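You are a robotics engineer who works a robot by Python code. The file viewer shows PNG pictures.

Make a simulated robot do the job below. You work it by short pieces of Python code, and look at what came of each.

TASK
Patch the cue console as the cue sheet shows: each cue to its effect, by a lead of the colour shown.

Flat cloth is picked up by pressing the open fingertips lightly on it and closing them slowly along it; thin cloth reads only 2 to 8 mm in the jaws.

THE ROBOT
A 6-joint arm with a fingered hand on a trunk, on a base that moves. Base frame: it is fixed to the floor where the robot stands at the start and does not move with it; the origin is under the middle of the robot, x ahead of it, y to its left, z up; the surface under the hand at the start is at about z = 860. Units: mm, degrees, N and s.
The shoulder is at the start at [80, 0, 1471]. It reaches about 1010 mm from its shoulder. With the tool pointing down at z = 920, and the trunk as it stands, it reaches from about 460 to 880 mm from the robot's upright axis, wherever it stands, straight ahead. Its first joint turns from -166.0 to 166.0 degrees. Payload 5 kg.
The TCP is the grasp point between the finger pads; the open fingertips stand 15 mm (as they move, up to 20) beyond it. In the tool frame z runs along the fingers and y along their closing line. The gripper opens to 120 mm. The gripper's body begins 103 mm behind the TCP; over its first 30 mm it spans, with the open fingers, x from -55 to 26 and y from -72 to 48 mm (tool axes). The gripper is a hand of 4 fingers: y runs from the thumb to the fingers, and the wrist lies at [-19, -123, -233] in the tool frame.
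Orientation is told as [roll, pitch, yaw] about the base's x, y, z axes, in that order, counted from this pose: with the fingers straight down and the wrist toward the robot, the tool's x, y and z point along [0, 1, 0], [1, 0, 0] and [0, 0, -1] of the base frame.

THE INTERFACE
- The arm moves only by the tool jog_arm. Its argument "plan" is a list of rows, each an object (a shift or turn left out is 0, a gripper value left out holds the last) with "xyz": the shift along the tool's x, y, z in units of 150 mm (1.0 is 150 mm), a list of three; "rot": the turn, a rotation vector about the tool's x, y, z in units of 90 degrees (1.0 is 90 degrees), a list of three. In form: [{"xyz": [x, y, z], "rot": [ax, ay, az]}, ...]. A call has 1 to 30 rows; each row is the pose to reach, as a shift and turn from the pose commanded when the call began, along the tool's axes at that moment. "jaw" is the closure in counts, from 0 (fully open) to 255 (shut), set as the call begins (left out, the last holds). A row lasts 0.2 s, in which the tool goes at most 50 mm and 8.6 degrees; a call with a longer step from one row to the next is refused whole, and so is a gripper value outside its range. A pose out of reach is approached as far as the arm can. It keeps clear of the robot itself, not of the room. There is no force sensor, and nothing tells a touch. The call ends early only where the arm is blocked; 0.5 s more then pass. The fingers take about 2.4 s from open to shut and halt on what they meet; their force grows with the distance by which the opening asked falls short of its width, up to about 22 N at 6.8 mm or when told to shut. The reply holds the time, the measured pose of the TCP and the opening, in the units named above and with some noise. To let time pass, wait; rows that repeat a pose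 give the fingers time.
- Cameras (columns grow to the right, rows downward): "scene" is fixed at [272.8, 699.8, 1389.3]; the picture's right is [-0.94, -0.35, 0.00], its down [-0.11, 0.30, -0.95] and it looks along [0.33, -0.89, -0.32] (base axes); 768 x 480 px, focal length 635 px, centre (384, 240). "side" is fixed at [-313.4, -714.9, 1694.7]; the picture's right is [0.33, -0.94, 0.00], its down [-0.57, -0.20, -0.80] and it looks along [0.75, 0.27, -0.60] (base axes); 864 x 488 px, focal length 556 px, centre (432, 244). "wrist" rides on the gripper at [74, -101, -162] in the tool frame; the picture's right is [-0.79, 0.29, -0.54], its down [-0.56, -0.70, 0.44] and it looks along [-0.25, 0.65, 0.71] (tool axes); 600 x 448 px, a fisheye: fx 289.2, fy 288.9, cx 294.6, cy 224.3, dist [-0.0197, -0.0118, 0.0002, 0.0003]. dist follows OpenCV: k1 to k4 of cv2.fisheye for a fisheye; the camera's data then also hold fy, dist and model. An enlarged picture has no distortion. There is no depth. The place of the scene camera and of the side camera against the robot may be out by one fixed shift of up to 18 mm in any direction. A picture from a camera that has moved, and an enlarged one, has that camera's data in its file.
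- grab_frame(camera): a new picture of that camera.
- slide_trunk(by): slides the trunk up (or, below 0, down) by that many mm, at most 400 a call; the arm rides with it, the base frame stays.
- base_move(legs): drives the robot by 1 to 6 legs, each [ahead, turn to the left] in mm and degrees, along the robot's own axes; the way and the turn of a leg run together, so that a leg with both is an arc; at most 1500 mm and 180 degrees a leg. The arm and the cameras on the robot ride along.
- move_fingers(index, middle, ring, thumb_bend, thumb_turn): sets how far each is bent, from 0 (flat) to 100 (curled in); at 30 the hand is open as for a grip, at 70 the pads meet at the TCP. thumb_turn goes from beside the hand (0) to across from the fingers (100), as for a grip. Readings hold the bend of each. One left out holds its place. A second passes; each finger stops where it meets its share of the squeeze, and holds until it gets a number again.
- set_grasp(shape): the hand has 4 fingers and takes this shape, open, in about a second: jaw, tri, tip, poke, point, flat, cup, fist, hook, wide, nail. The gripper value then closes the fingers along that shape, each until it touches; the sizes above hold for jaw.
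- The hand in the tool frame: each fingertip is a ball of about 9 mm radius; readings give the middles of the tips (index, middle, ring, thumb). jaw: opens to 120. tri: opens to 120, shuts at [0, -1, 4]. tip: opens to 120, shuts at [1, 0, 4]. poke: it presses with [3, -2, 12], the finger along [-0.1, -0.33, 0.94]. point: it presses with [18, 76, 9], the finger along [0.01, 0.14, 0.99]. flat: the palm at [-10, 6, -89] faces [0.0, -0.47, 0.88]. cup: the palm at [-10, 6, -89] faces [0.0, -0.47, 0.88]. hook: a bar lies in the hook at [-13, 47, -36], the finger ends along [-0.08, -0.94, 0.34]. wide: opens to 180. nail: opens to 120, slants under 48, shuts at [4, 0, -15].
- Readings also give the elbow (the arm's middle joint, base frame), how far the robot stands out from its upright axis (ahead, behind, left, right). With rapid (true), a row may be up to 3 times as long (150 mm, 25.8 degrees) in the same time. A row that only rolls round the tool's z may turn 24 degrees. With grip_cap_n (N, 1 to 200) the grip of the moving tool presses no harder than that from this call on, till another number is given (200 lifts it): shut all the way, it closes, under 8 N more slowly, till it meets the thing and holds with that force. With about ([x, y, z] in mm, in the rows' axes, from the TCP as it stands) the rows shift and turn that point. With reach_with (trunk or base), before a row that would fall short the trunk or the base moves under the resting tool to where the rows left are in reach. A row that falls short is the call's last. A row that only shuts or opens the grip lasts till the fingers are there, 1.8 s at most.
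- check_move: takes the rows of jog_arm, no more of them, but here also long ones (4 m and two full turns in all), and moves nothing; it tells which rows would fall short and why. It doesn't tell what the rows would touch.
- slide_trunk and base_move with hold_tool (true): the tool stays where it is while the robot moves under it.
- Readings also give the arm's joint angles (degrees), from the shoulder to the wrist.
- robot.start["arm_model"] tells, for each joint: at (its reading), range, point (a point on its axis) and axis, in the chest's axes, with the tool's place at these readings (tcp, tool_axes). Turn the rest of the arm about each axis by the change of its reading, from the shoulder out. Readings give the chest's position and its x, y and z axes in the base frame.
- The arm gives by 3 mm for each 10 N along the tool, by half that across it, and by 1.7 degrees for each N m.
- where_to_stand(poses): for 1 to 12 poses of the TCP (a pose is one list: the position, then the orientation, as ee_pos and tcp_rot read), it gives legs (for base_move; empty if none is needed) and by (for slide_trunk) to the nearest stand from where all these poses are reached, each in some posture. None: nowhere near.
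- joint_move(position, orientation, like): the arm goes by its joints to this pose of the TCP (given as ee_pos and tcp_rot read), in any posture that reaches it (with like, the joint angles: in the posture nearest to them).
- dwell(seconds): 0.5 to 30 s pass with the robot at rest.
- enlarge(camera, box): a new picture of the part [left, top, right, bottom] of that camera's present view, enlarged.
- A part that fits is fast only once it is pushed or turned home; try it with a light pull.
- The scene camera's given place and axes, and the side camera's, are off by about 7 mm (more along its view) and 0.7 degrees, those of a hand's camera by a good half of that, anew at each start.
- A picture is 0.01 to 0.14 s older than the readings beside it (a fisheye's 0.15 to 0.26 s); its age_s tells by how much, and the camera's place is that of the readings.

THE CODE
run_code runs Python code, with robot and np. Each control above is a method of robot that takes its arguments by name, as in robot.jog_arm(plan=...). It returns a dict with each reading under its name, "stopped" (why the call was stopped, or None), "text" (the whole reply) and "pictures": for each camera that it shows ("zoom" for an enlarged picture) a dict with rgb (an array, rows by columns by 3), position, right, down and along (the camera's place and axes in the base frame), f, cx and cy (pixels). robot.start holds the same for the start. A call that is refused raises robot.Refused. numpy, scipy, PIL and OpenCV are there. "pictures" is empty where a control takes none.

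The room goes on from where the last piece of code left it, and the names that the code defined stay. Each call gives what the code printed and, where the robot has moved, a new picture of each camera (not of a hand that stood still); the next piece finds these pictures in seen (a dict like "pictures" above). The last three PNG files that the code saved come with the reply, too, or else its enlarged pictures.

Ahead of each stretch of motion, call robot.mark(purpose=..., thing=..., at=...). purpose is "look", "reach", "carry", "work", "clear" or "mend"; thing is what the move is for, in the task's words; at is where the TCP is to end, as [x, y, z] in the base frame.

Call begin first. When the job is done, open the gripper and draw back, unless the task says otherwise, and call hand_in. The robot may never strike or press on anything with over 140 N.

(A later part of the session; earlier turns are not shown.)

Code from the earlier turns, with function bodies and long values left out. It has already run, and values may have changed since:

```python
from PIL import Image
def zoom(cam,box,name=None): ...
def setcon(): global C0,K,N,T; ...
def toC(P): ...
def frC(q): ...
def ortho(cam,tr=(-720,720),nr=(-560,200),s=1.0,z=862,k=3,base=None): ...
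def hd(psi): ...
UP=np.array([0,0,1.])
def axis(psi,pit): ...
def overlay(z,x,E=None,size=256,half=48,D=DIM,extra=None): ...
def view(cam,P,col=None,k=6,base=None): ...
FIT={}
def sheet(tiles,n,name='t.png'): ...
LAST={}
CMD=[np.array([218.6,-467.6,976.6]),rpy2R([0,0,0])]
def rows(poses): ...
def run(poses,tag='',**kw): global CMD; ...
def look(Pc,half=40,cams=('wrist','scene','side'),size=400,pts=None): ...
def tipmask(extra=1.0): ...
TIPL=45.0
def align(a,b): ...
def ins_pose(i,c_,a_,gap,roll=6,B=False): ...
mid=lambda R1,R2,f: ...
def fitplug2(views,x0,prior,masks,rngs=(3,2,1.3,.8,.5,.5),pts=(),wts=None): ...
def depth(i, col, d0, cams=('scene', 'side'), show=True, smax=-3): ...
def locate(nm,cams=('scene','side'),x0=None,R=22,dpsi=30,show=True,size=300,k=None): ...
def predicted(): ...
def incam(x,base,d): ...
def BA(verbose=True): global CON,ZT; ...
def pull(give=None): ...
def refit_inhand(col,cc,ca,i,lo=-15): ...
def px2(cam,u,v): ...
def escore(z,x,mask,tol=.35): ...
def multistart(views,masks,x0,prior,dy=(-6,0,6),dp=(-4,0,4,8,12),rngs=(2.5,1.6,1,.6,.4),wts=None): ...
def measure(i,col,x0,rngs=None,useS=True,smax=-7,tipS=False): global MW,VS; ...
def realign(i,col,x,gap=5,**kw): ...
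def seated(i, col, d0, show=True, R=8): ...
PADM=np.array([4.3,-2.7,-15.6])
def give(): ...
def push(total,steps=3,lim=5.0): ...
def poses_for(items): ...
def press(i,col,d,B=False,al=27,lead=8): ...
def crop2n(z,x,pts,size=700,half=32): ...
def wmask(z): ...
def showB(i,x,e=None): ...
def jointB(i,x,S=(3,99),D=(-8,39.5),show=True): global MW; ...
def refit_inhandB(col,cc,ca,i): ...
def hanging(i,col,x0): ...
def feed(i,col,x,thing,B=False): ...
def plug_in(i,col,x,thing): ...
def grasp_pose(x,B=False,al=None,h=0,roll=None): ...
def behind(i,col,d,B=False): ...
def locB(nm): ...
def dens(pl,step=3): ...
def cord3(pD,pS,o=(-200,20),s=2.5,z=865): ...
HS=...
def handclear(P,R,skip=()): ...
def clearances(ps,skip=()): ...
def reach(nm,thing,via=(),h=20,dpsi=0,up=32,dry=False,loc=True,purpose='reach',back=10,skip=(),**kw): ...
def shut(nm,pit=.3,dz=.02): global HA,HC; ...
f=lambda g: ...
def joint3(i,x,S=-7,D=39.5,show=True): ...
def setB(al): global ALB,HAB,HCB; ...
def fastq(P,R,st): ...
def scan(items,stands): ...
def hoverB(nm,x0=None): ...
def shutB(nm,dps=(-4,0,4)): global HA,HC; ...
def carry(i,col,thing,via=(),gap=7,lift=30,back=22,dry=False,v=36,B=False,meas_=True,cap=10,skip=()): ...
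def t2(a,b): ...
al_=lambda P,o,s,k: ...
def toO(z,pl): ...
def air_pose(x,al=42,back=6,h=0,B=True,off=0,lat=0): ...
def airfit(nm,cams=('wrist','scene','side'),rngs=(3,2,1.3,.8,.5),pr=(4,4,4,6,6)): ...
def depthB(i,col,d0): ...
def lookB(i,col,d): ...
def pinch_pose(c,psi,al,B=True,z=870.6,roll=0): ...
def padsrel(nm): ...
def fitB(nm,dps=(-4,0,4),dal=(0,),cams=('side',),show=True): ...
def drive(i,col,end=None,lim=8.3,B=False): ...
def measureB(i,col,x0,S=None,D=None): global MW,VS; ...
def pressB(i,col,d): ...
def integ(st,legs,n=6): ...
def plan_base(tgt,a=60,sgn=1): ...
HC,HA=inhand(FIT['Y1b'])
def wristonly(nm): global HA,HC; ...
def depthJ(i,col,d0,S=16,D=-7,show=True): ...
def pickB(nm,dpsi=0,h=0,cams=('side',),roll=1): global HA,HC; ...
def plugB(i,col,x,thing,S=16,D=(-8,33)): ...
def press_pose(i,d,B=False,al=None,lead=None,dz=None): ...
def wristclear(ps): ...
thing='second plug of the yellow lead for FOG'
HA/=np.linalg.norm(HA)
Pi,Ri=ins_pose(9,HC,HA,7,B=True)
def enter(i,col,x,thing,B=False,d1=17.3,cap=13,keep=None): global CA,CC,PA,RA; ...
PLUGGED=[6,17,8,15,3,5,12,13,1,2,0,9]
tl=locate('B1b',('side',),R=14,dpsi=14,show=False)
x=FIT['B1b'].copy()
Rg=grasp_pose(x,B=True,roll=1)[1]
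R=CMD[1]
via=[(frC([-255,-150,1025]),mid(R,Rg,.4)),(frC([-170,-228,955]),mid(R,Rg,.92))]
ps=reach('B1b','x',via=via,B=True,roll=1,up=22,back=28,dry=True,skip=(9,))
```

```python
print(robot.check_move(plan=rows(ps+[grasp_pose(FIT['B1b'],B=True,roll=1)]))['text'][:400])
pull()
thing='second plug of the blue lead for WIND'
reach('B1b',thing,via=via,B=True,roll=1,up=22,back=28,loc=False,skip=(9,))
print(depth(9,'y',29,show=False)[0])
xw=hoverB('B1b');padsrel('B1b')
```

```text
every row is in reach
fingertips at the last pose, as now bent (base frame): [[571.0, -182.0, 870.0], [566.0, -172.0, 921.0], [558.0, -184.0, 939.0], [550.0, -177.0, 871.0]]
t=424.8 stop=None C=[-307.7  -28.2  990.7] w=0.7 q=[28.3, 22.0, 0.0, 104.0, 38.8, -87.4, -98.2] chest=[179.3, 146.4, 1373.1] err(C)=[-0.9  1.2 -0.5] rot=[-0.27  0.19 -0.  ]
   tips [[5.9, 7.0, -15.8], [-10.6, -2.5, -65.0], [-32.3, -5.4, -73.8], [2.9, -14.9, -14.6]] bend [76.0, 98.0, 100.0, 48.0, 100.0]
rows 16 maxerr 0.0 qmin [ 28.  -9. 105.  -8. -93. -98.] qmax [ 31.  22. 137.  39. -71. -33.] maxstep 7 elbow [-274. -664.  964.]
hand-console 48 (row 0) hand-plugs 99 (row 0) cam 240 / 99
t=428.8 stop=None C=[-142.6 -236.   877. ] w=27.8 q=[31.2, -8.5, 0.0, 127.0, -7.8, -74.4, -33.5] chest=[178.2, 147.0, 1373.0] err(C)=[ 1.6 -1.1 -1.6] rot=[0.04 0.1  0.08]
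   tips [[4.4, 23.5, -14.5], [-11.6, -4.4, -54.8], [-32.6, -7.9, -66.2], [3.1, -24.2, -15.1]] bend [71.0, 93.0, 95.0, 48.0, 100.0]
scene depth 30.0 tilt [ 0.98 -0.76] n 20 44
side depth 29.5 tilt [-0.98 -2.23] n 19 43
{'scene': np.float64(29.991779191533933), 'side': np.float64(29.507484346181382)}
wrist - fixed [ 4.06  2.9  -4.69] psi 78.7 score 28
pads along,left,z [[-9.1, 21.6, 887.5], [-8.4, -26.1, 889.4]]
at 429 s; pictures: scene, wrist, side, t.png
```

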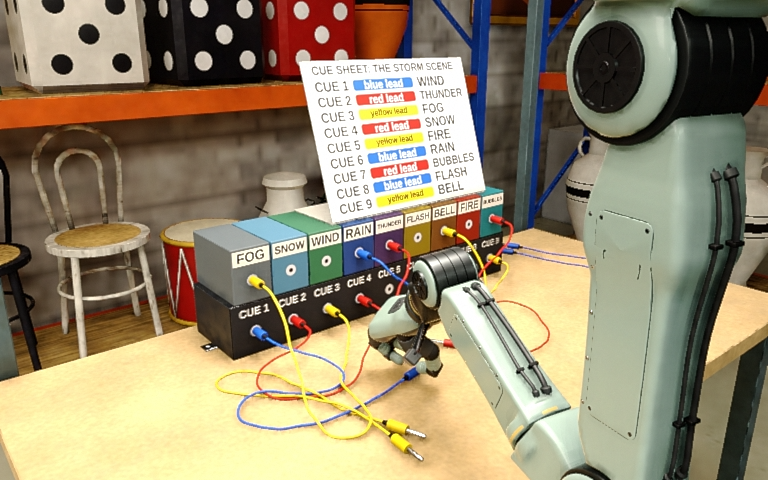

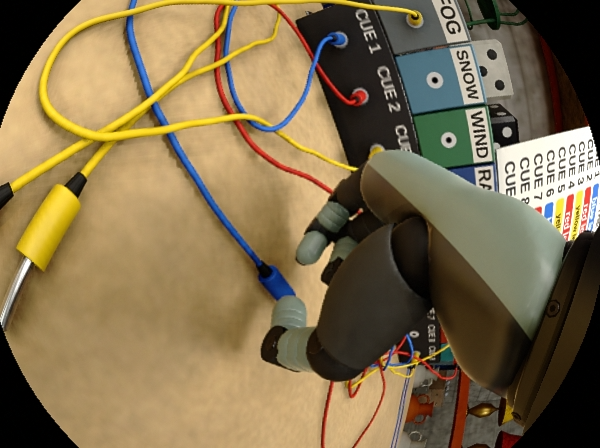

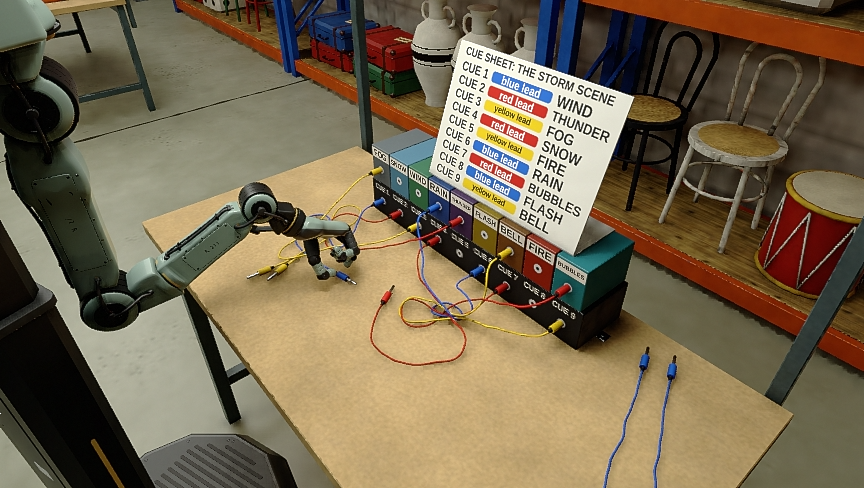

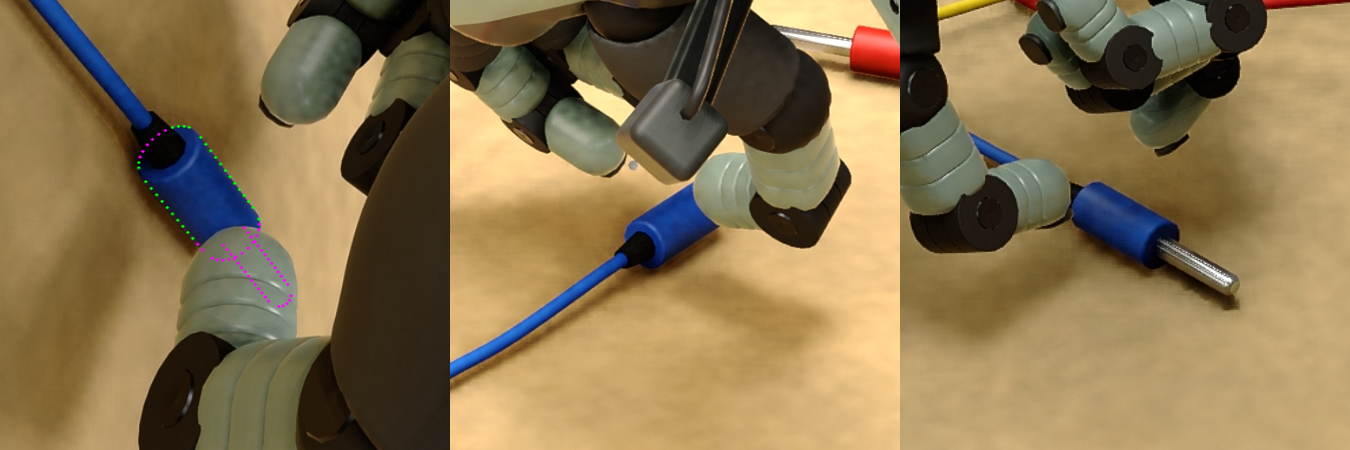

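```python
def hoverB(nm,x0=None):
    x0=(FIT[nm] if x0 is None else x0).copy();col=nm[0].lower()
    b=robot.grab_frame(camera='wrist')['pictures']['wrist'];zw=view('wrist',x0[:3]+8*hd(x0[3]),col,k=3.2,base=b);tm=tipmask();m=lambda P,o,s,k:tm(P,o)
    xw,E=fitplug2([zw],x0,(2.5,2.5,2.5,3,.5),[m],rngs=(3,2.2,1.5,1,.6,.4));t=overlay(zw,xw,E[0],450,50);sc=escore(zw,xw,m,.25)
    r=xw[:3]-zw['position'];xw[:3]+=r*(867-xw[2])/r[2]
    print('wrist - fixed',toC(xw[:3])-toC(x0[:3]),'psi %.1f'%xw[3],'score %.0f'%sc)
    sheet([t]+look(x0[:3],65,cams=('scene','side'),size=450),3)
    x=.5*(xw+x0);x[2]=867.5;x[4]=0;FIT[nm]=x;return xw
xw=hoverB('B1b',np.r_[frC([-146.75,-235.49,867.5]),78.9,0])
pickB('B1b',h=-.3)
```

```text
wrist - fixed [-0.27 -1.45 -0.5 ] psi 78.4 score 28
rows 4 maxerr 0.0 qmin [ 31.  -9. 124.  -8. -74. -33.] qmax [ 31.  -8. 127.  -8. -71. -33.] maxstep 1 elbow [-278. -682.  965.]
t=430.4 stop=None C=[-143.1 -236.3  859.5] w=28.1 q=[31.2, -9.5, 0.0, 124.6, -7.6, -70.9, -33.5] chest=[178.0, 147.1, 1373.1] err(C)=[ 2.2 -1.2  1.2] rot=[-0.2  -0.   -0.16]
   tips [[3.7, 24.6, -15.4], [-11.6, -4.4, -54.8], [-32.6, -7.9, -66.2], [3.1, -24.2, -15.1]] bend [71.0, 93.0, 95.0, 48.0, 100.0]
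pads along,lat,z [[-7.1, -23.9, 870.8], [-6.2, 24.9, 871.6]]
t=432.1 stop=None C=[-143.4 -236.1  859.2] w=9.7 q=[31.2, -9.4, 0.0, 124.6, -7.6, -70.9, -33.5] chest=[178.0, 147.3, 1373.0] err(C)=[ 1.9 -1.1  0.9] rot=[-0.07 -0.   -0.12]
   tips [[5.0, 11.8, -14.9], [-10.9, -3.5, -62.0], [-33.3, -7.9, -70.6], [2.5, -17.2, -17.6]] bend [74.0, 96.0, 98.0, 48.0, 100.0]
t=432.8 stop=None C=[-143.4 -236.3  859.3] w=9.2 q=[31.2, -9.5, 0.0, 124.6, -7.6, -70.9, -33.5] chest=[178.0, 147.2, 1373.0] err(C)=[ 1.8 -1.2  1. ] rot=[-0.07 -0.   -0.12]
   tips [[5.0, 11.8, -14.9], [-10.8, -2.7, -68.8], [-33.1, -5.8, -77.6], [2.5, -17.2, -17.6]] bend [74.0, 100.0, 100.0, 48.0, 100.0]
score 64 moved [ 0.75 -0.78  0.33] psi 77.5
pads along,left,z [[-8.6, 12.3, 869.7], [-8.2, -16.6, 873.8]]
[-1.69 -0.32 -8.82] [-0.87  0.02  0.49]
at 433 s; pictures: scene, wrist, side, t.png
```

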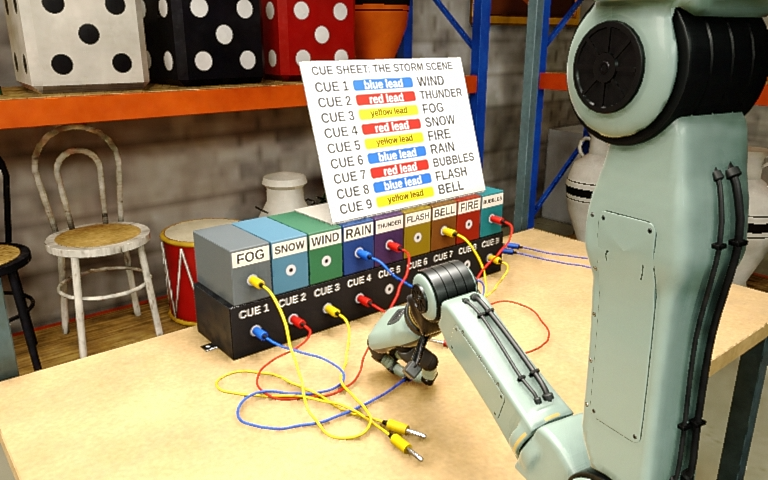

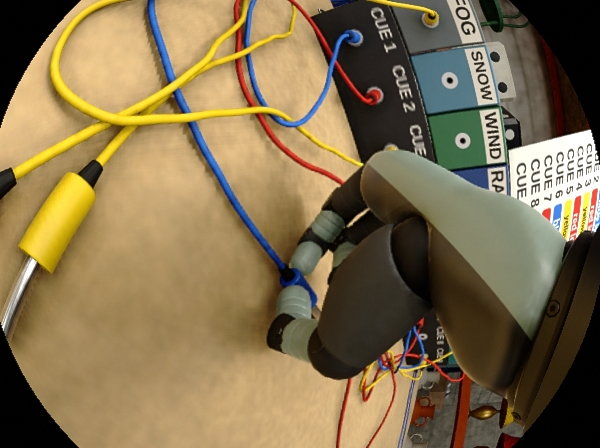

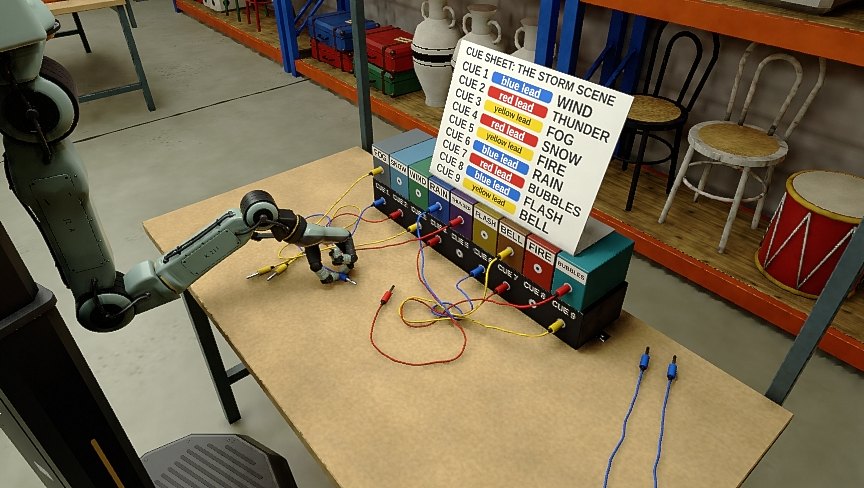

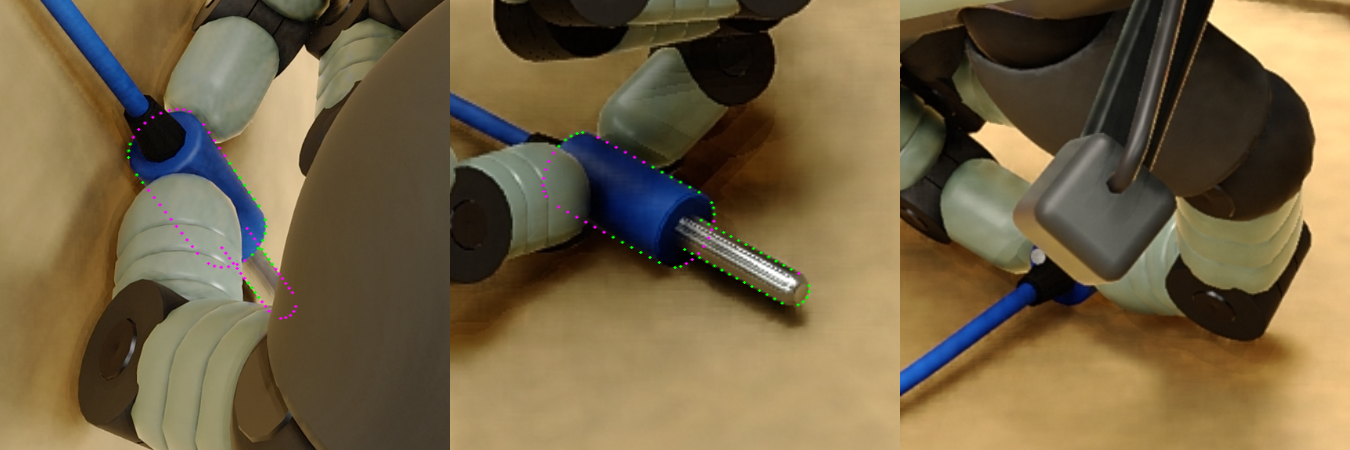

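```python
import inspect
print(toC(CMD[0]) if 'toC' in globals() else CMD[0], HC, HA)
```

```text
[-145.27 -235.05  858.27] [-1.69 -1.06 -8.82] [-0.87  0.02  0.49]
at 433 s; pictures: none, as the robot has not moved
```

```python
a=ortho('scene',tr=(-560,620),nr=(-460,160),s=1.2);b=ortho('side',tr=(-560,620),nr=(-460,160),s=1.2)
Image.fromarray(np.vstack([a,b])).save('o.png')
s1=robot.grab_frame(camera='scene')['pictures']['scene'];s2=robot.grab_frame(camera='side')['pictures']['side']
Image.fromarray(s1['rgb']).save('s1.png');Image.fromarray(s2['rgb']).save('s2.png')
```

```text
at 433 s; pictures: o.png, s1.png, s2.png
```

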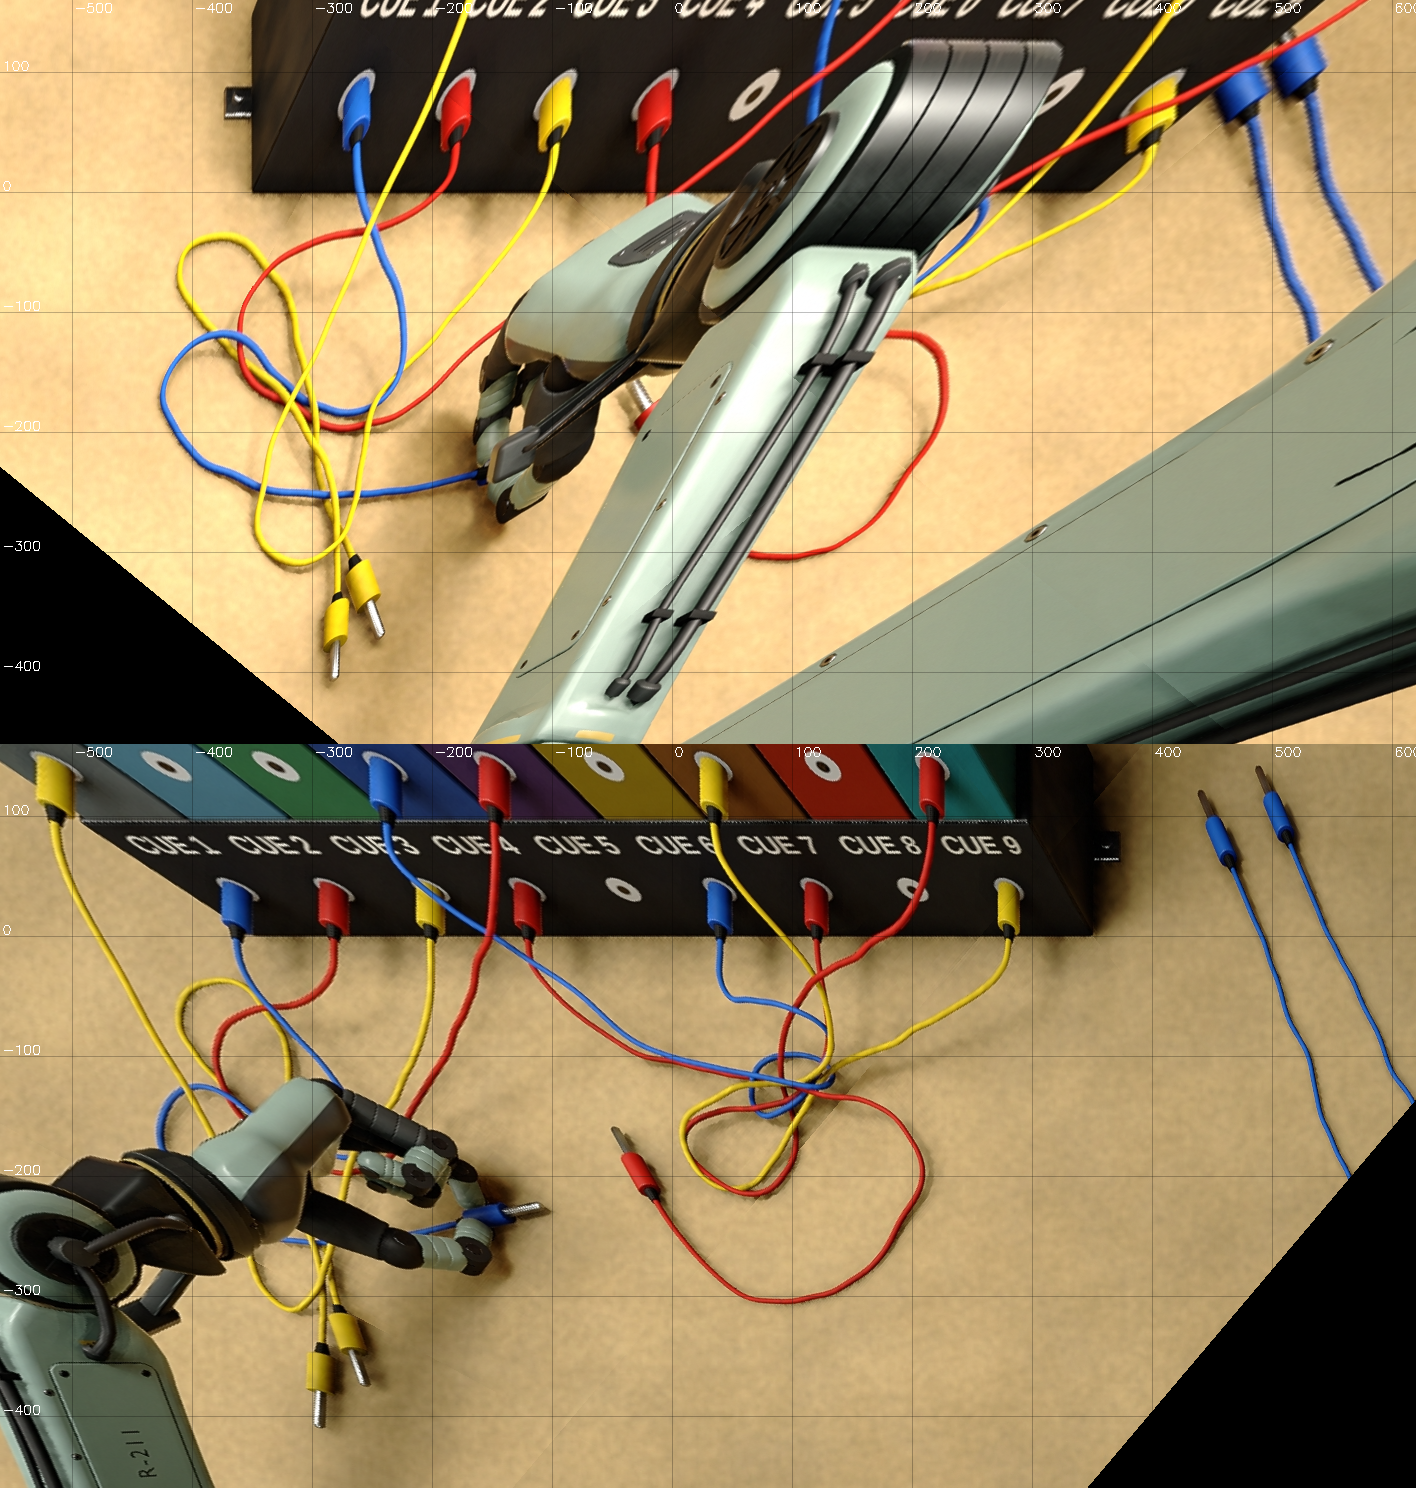

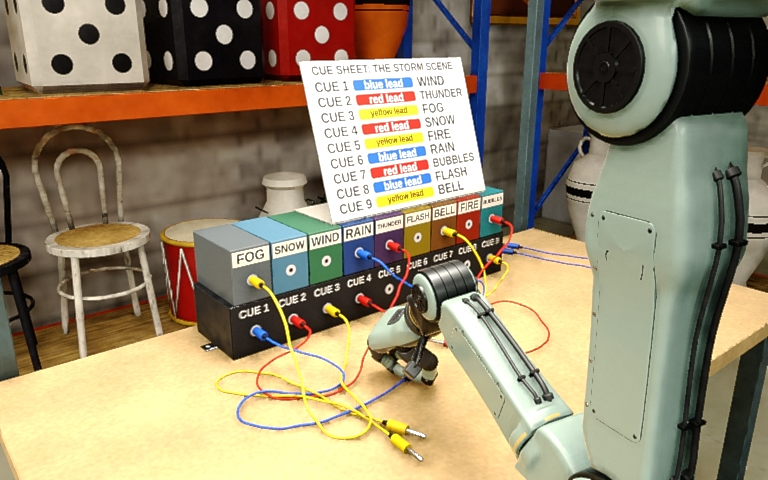

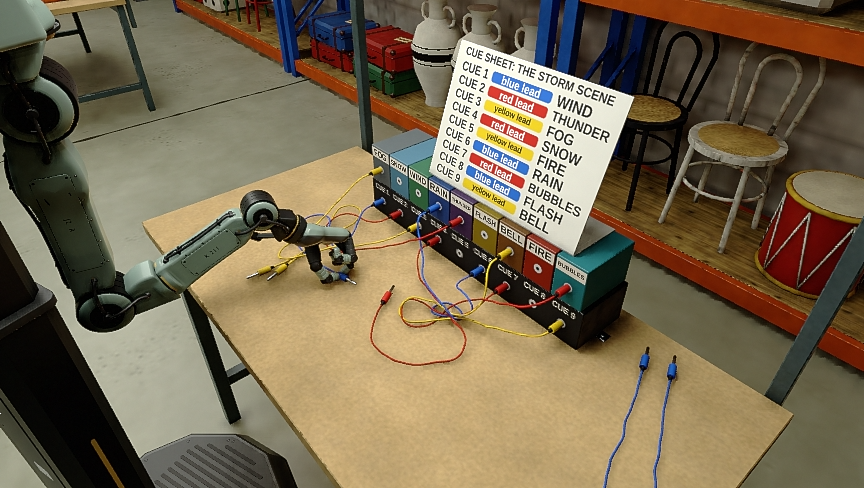

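```python
Pi,Ri=ins_pose(11,HC,HA,7,B=True);R=CMD[1]
print(toC(CMD[0]),toC(Pi))
via=[(frC([-70,-245,885]),R),(frC([15,-255,905]),mid(R,Ri,0.1)),(frC([-50,-190,1000]),mid(R,Ri,.6))]
ps=carry(11,'b',thing,via=via,B=True,lift=18,back=18,cap=7,dry=True)
for p in ps: print(toC(p[0]).round(0),end=' ')
print(len(ps))
```

```text
[-145.27 -235.05  858.27] [-152.57  -49.14  991.88]
rows 22 maxerr 0.0 qmin [  31.   -9.   86.   -8. -109. -111.] qmax [ 61.  36. 127.  48. -72. -33.] maxstep 11 elbow [-276. -666.  964.]
hand-console -1 (row 19) hand-plugs 12 (row 19) cam 170 / 99
[-145. -235.  862.] [-145. -235.  869.] [-136. -236.  877.] [-110. -240.  880.] [ -76. -244.  885.] [ -43. -248.  891.] [ -10. -252.  899.] [   8. -248.  914.] [  -4. -236.  932.] [ -16. -224.  950.] [ -28. -212.  967.] [ -40. -200.  985.] [ -55. -184.  998.] [ -76. -159.  998.] [ -98. -133.  997.] [-120. -106.  996.] [-141.  -80.  995.] [-152.  -60.  993.] [-153.  -49.  992.] 19
at 433 s; pictures: none, as the robot has not moved
```

```python
for g in (7,0,-5,-10,-14,-17):
    print(g,handclear(*ins_pose(11,HC,HA,g,B=True),()))
print(handclear(*press_pose(11,16,True),()),handclear(*press_pose(11,33,True),()))
```

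```text
7 (np.float64(23.4), np.float64(19.5))
0 (np.float64(16.4), np.float64(15.9))
-5 (np.float64(11.4), np.float64(14.1))
-10 (np.float64(6.4), np.float64(12.9))
-14 (np.float64(2.4), np.float64(12.6))
-17 (np.float64(-0.6), np.float64(12.5))
(np.float64(24.1), np.float64(18.3)) (np.float64(7.1), np.float64(13.2))
at 433 s; pictures: none, as the robot has not moved
```

```python
P,R=ins_pose(11,HC,HA,-17,B=True)
q=toC(P+HS[:,:3]@R.T);d=-q[:,1]-HS[:,3]
for k in np.argsort(d)[:5]: print(k,HS[k].round(0),q[k].round(0),d[k].round(1))
print(TIPL,PADM, LAST['gripper_width'])
for k in LAST: 
    if 'tip' in k or 'fing' in k: print(k,LAST[k])
tl=look(frC([-146,-237,868]),45,size=450);sheet(tl,3)
```

```text
7 [-34.  36. -31.  11.] [-193.  -10. 1031.] -0.6
8 [-33.  10. -40.  10.] [-168.  -16. 1042.] 5.7
4 [-12.  38. -30.  11.] [-194.  -29. 1020.] 17.7
9 [-36.  36. -80.  13.] [-198.  -32. 1075.] 19.2
6 [-11.  12. -33.  10.] [-168.  -31. 1025.] 21.5
45.0 [  4.3  -2.7 -15.6] 9.2
fingertips [[5.0, 11.8, -14.9], [-10.8, -2.7, -68.8], [-33.1, -5.8, -77.6], [2.5, -17.2, -17.6]]
at 433 s; pictures: t.png
```

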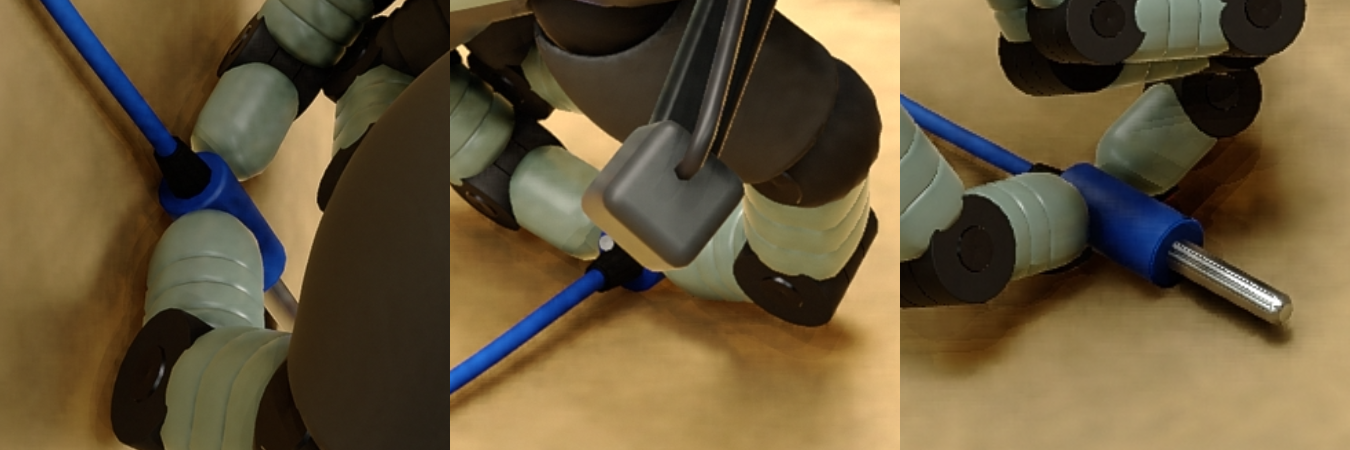

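```python
x=carry(11,'b',thing,via=via,B=True,lift=18,back=18,cap=7)
```

```text
rows 22 maxerr 0.0 qmin [  31.   -9.   86.   -8. -109. -111.] qmax [ 61.  36. 127.  48. -72. -33.] maxstep 11 elbow [-276. -666.  964.]
hand-console -1 (row 19) hand-plugs 12 (row 19) cam 170 / 99
t=437.1 stop=None C=[-152.   -48.2  991.4] w=7.4 q=[42.8, 33.4, 0.0, 91.3, 41.5, -107.2, -104.3] chest=[178.4, 146.8, 1373.0] err(C)=[ 0.6  0.9 -0.5] rot=[0.05 0.06 0.09]
   tips [[5.2, 11.1, -13.4], [-10.8, -2.7, -68.8], [-33.1, -4.7, -78.1], [3.3, -16.5, -15.6]] bend [74.0, 100.0, 100.0, 48.0, 100.0]
wloc [2, 3, 12] [ 1.3   0.55  1.02  0.02 -0.05 -0.04] rms 0.56
w 31 tip-socket t,n,z [ 1.91 -4.35  1.08] yaw 0.8 pitch 2.4
w 31 tip-socket t,n,z [ 1.95 -4.37  1.13] yaw 0.8 pitch 2.5
w 31 tip-socket t,n,z [ 1.88 -4.29  1.02] yaw 0.8 pitch 2.4
at 438 s; pictures: scene, wrist, side, t.png
```

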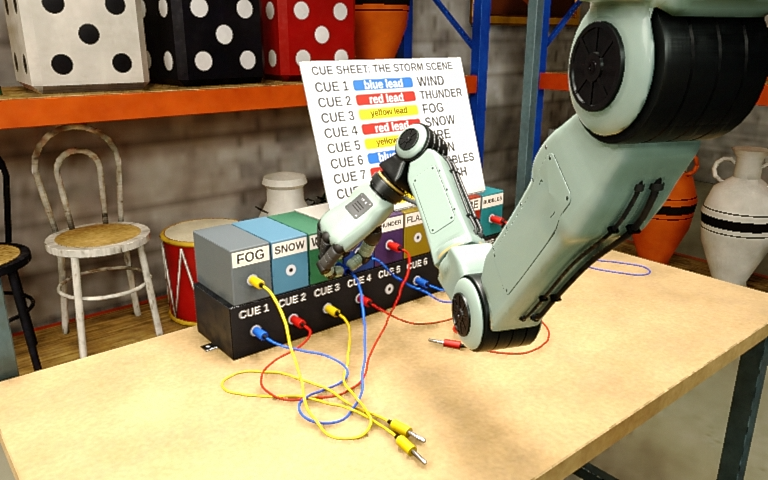

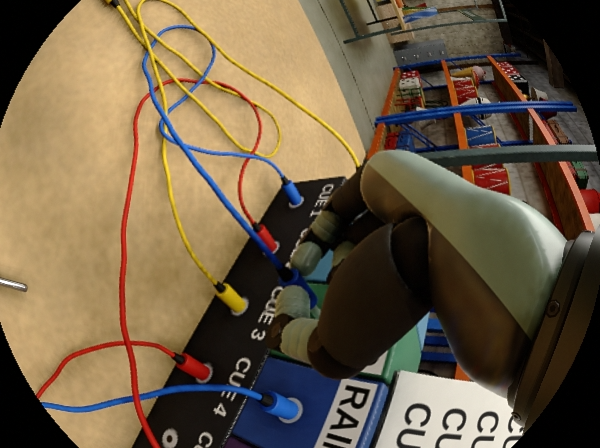

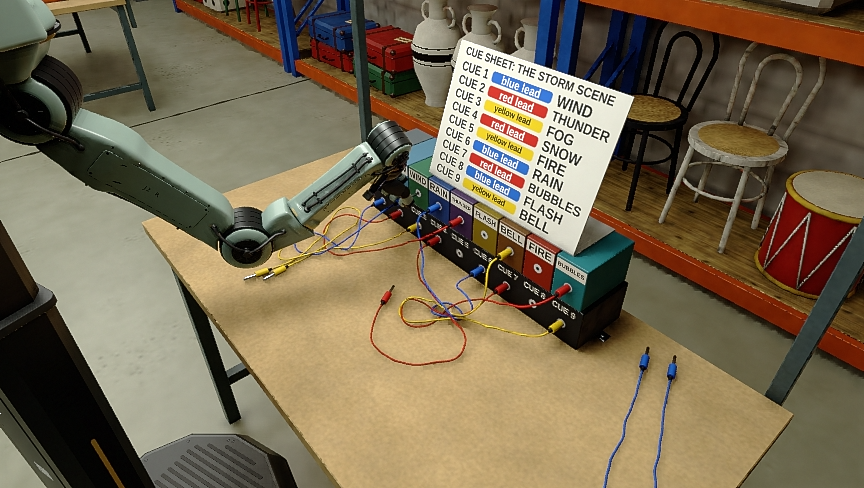

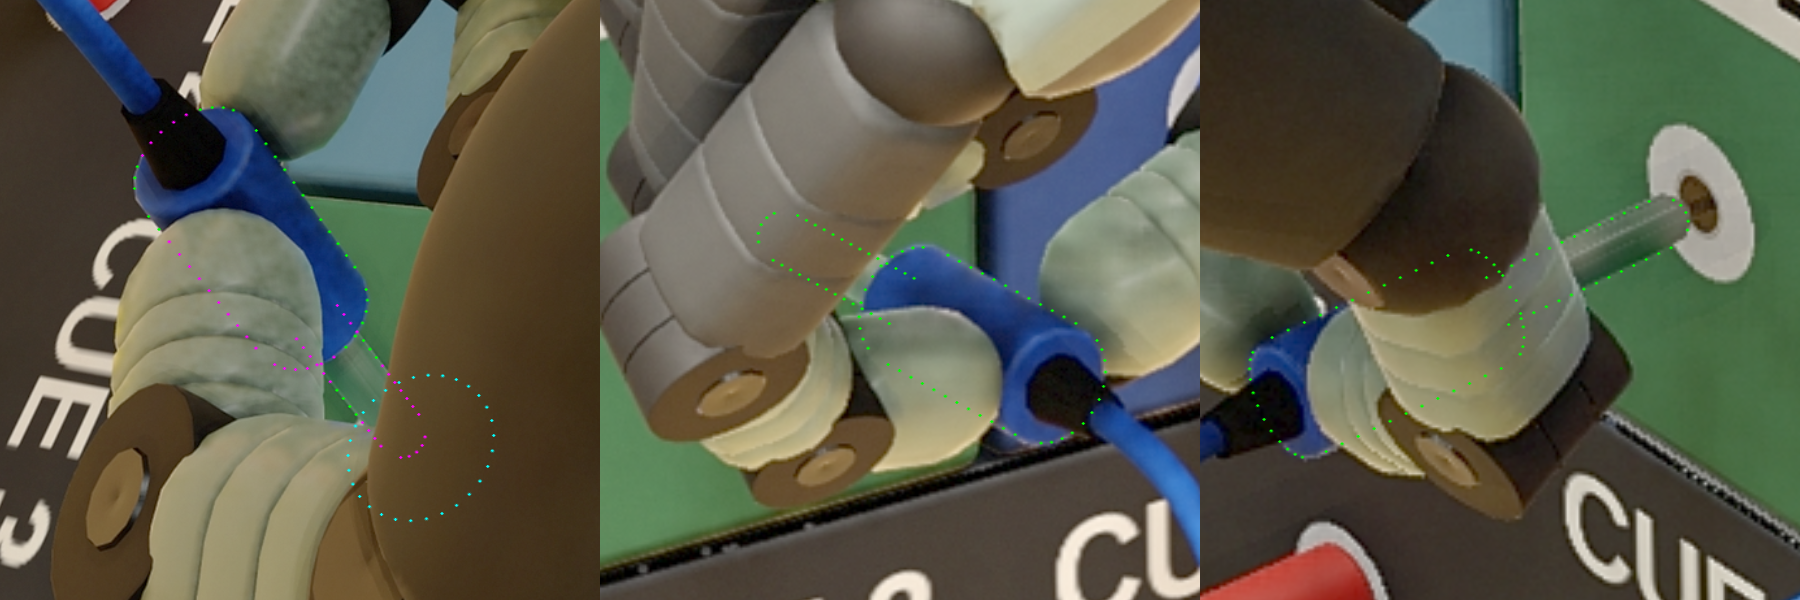

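```python
d=plugB(11,'b',x,thing,S=16,D=(-8,33));print(d)
```

```text
joint 73 tip-socket t,n,z [ 2.47 -4.54  1.91] yaw 1.5 pitch 3.5
joint 73 tip-socket t,n,z [ 2.46 -4.5   1.91] yaw 1.5 pitch 3.5
joint 73 tip-socket t,n,z [ 2.5  -4.49  1.94] yaw 1.5 pitch 3.6
[30, 22, 23]
clear at feed (np.float64(4.3), np.float64(14.0))
t=439.3 stop=None C=[-153.3  -33.9  993. ] w=8.9 q=[42.2, 35.5, 0.0, 87.6, 41.6, -106.5, -106.1] chest=[178.1, 147.1, 1373.0] err(C)=[ 0.5  0.4 -0.5] rot=[-0.08  0.15  0.04]
   tips [[5.4, 12.5, -14.6], [-11.5, -3.5, -63.5], [-33.1, -6.7, -72.9], [3.3, -16.5, -15.6]] bend [74.0, 98.0, 99.0, 48.0, 100.0]
slip -0.3 ang 4.7 score 26
t=440.6 stop=None C=[-153.9  -27.5  993.5] w=7.0 q=[42.0, 36.4, 0.0, 86.0, 41.4, -105.7, -106.5] chest=[177.9, 147.1, 1373.0] err(C)=[-0. -0.  0.] rot=[-0.08  0.05  0.04]
   tips [[5.8, 11.3, -14.2], [-11.6, -2.6, -68.8], [-32.9, -5.4, -76.8], [4.3, -16.8, -15.8]] bend [74.0, 100.0, 100.0, 48.0, 100.0]
slip -2.5 ang 4.0 score 24
depth about 14.8 give 0.0 ang 0.5
[(36, [14.9, -0.2, 1.4]), (36, [14.8, -0.2, 1.4]), (36, [14.9, -0.2, 1.4]), (36, [14.9, -0.2, 1.4])]
t=442.9 stop=None C=[-155.2  -42.9  991.6] w=17.4 q=[45.4, 25.9, 0.0, 97.5, 48.2, -95.2, -110.0] chest=[178.3, 146.9, 1373.0] err(C)=[-0.6 -0.7  1. ] rot=[-0.14  0.    0.15]
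   tips [[5.0, 18.6, -13.7], [-10.3, -4.1, -56.3], [-33.1, -8.1, -66.2], [3.2, -18.6, -15.4]] bend [72.0, 93.0, 95.0, 48.0, 100.0]
t=444.2 stop=None C=[-154.9  -43.3  991.6] w=5.2 q=[45.4, 25.9, 0.0, 97.5, 48.2, -95.3, -110.0] chest=[178.1, 147.0, 1373.0] err(C)=[-0.3 -1.1  1. ] rot=[-0.14  0.1   0.15]
   tips [[6.1, 8.8, -14.8], [-11.1, -5.1, -60.1], [-32.7, -8.1, -70.5], [3.5, -15.2, -17.5]] bend [75.0, 96.0, 97.0, 48.0, 100.0]
depth candidates [(np.float64(12.7), np.float64(14.4)), (np.float64(12.6), np.float64(14.9)), (np.float64(8.7), np.float64(15.4))]
pads rel socket [[-12.5, -57.2, -2.4], [11.4, -58.8, 2.1]]
t=445.3 stop=None C=[-153.1  -39.   990.8] w=3.9 q=[45.2, 26.5, 0.0, 96.4, 48.1, -94.8, -110.3] chest=[177.7, 147.6, 1373.5] err(C)=[ 1.3 -4.6  0.8] rot=[-0.13  0.1   0.  ]
   tips [[4.7, 7.6, -15.2], [-10.9, -4.1, -63.9], [-32.9, -7.4, -72.5], [4.2, -14.3, -16.7]] bend [75.0, 98.0, 99.0, 48.0, 100.0]
t=446.3 stop=None C=[-154.6  -32.6  992.3] w=4.9 q=[44.8, 27.2, 0.0, 95.3, 47.9, -94.3, -110.4] chest=[176.4, 148.0, 1372.4] err(C)=[ 0.7 -5.9  2.2] rot=[-0.21  0.1   0.07]
   tips [[6.1, 8.0, -15.5], [-10.9, -4.1, -63.9], [-32.7, -6.6, -74.4], [4.7, -15.0, -18.4]] bend [75.0, 98.0, 100.0, 48.0, 100.0]
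t=447.1 stop=None C=[-154.7  -26.9  989.9] w=5.2 q=[44.6, 28.0, 0.0, 93.7, 47.7, -93.7, -110.8] chest=[176.0, 148.5, 1372.4] err(C)=[ 0.3 -7.8  0.6] rot=[-0.27  0.19 -0.  ]
   tips [[6.3, 8.8, -16.5], [-10.9, -4.1, -63.9], [-32.7, -6.6, -74.4], [4.7, -15.0, -18.4]] bend [76.0, 98.0, 100.0, 48.0, 100.0]
28.660157303857957 7.839842696142146
depth candidates [(np.float64(11.8), np.float64(29.5)), (np.float64(9.3), np.float64(30.0)), (np.float64(9.1), np.float64(29.0))]
pads rel socket [[-12.4, -42.1, -2.9], [11.3, -43.8, 0.3]]
29.5
at 448 s; pictures: scene, wrist, side, t.png
```

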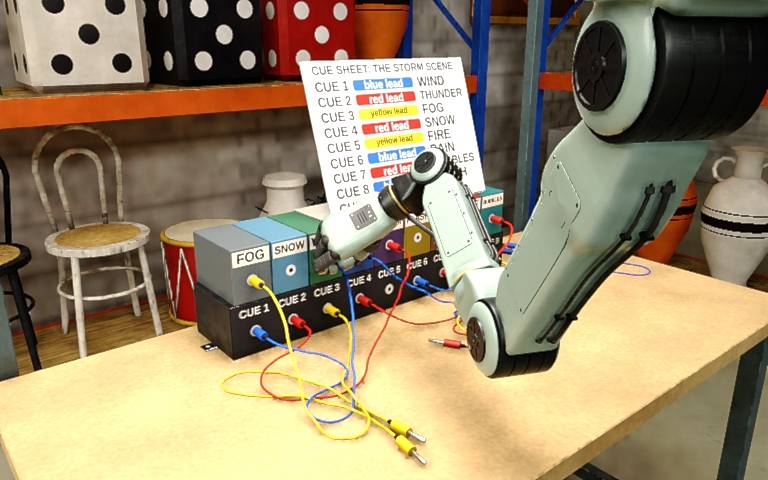

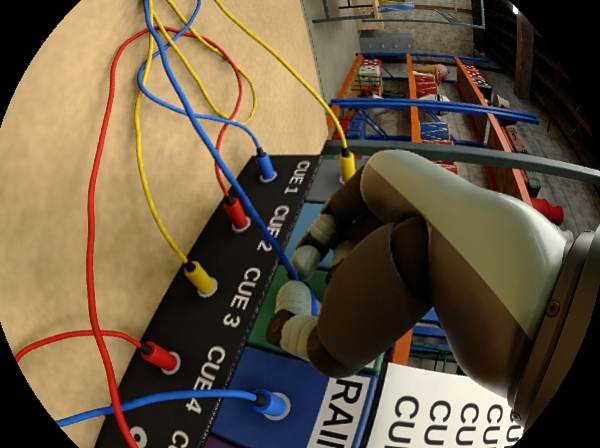

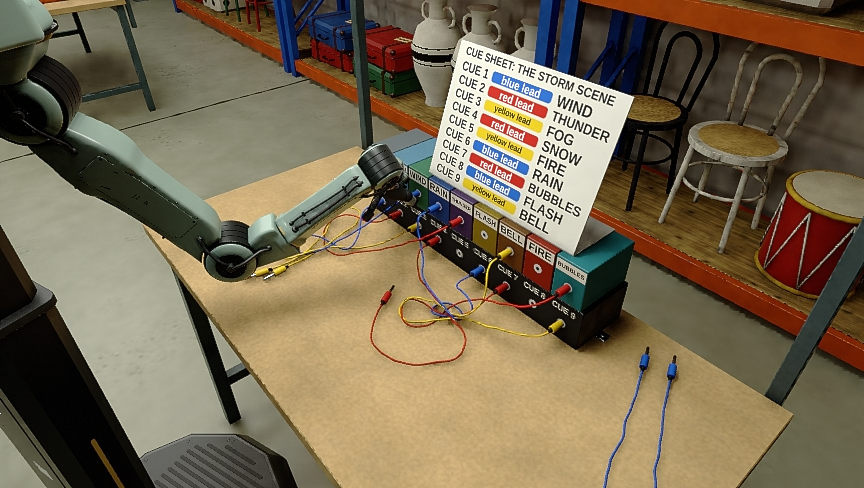

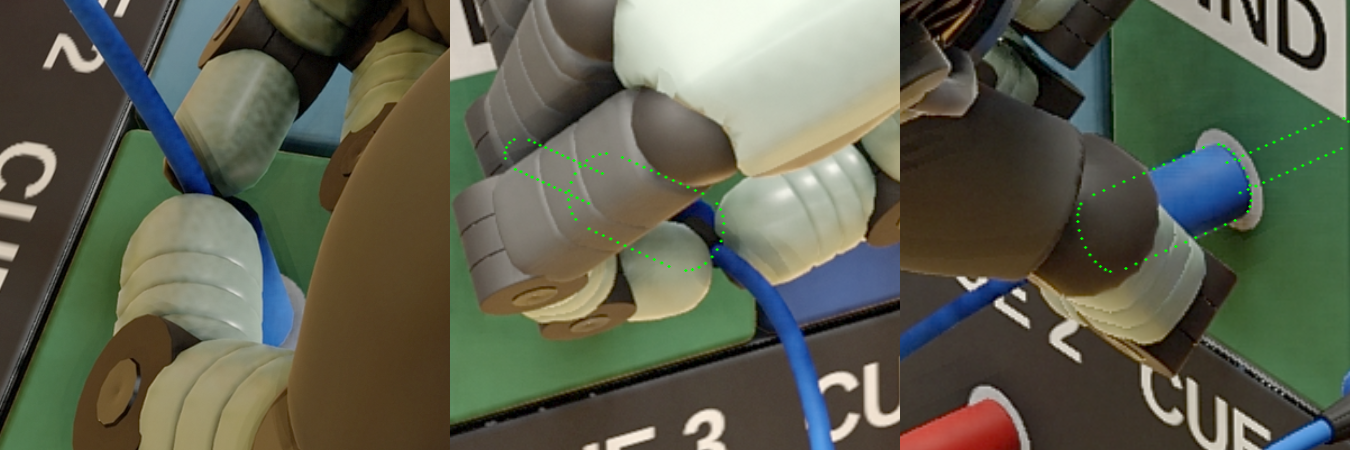

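```python
pull();PLUGGED.append(11)
a=ortho('scene',tr=(-460,-100),nr=(-430,10),s=2.6,k=6);b=ortho('side',tr=(-460,-100),nr=(-430,10),s=2.6,k=6)
Image.fromarray(np.hstack([a,b])).save('o.png')
z=zoom('scene',[215,345,435,482],'z1')
z=zoom('wrist',[80,0,300,170],'z2')
```

```text
t=448.9 stop=None C=[-153.3  -30.4  990.8] w=0.5 q=[44.9, 27.3, 0.0, 95.0, 47.9, -94.2, -110.7] chest=[178.1, 145.4, 1373.3] err(C)=[1.8 1.  1.5] rot=[-0.13  0.2   0.  ]
   tips [[6.0, 7.2, -15.2], [-11.0, -2.8, -67.6], [-32.2, -6.0, -75.6], [2.5, -14.2, -17.2]] bend [75.0, 100.0, 100.0, 48.0, 100.0]
Traceback (most recent call last):
  File "code186", line 4, in <module>
    z=zoom('scene',[215,345,435,482],'z1')
  File "code2", line 5, in zoom
    r=robot.enlarge(camera=cam,box=[int(round(b)) for b in box])
Refused: 482 is not a number from 0 to 480
at 449 s; pictures: scene, wrist, side, o.png
```

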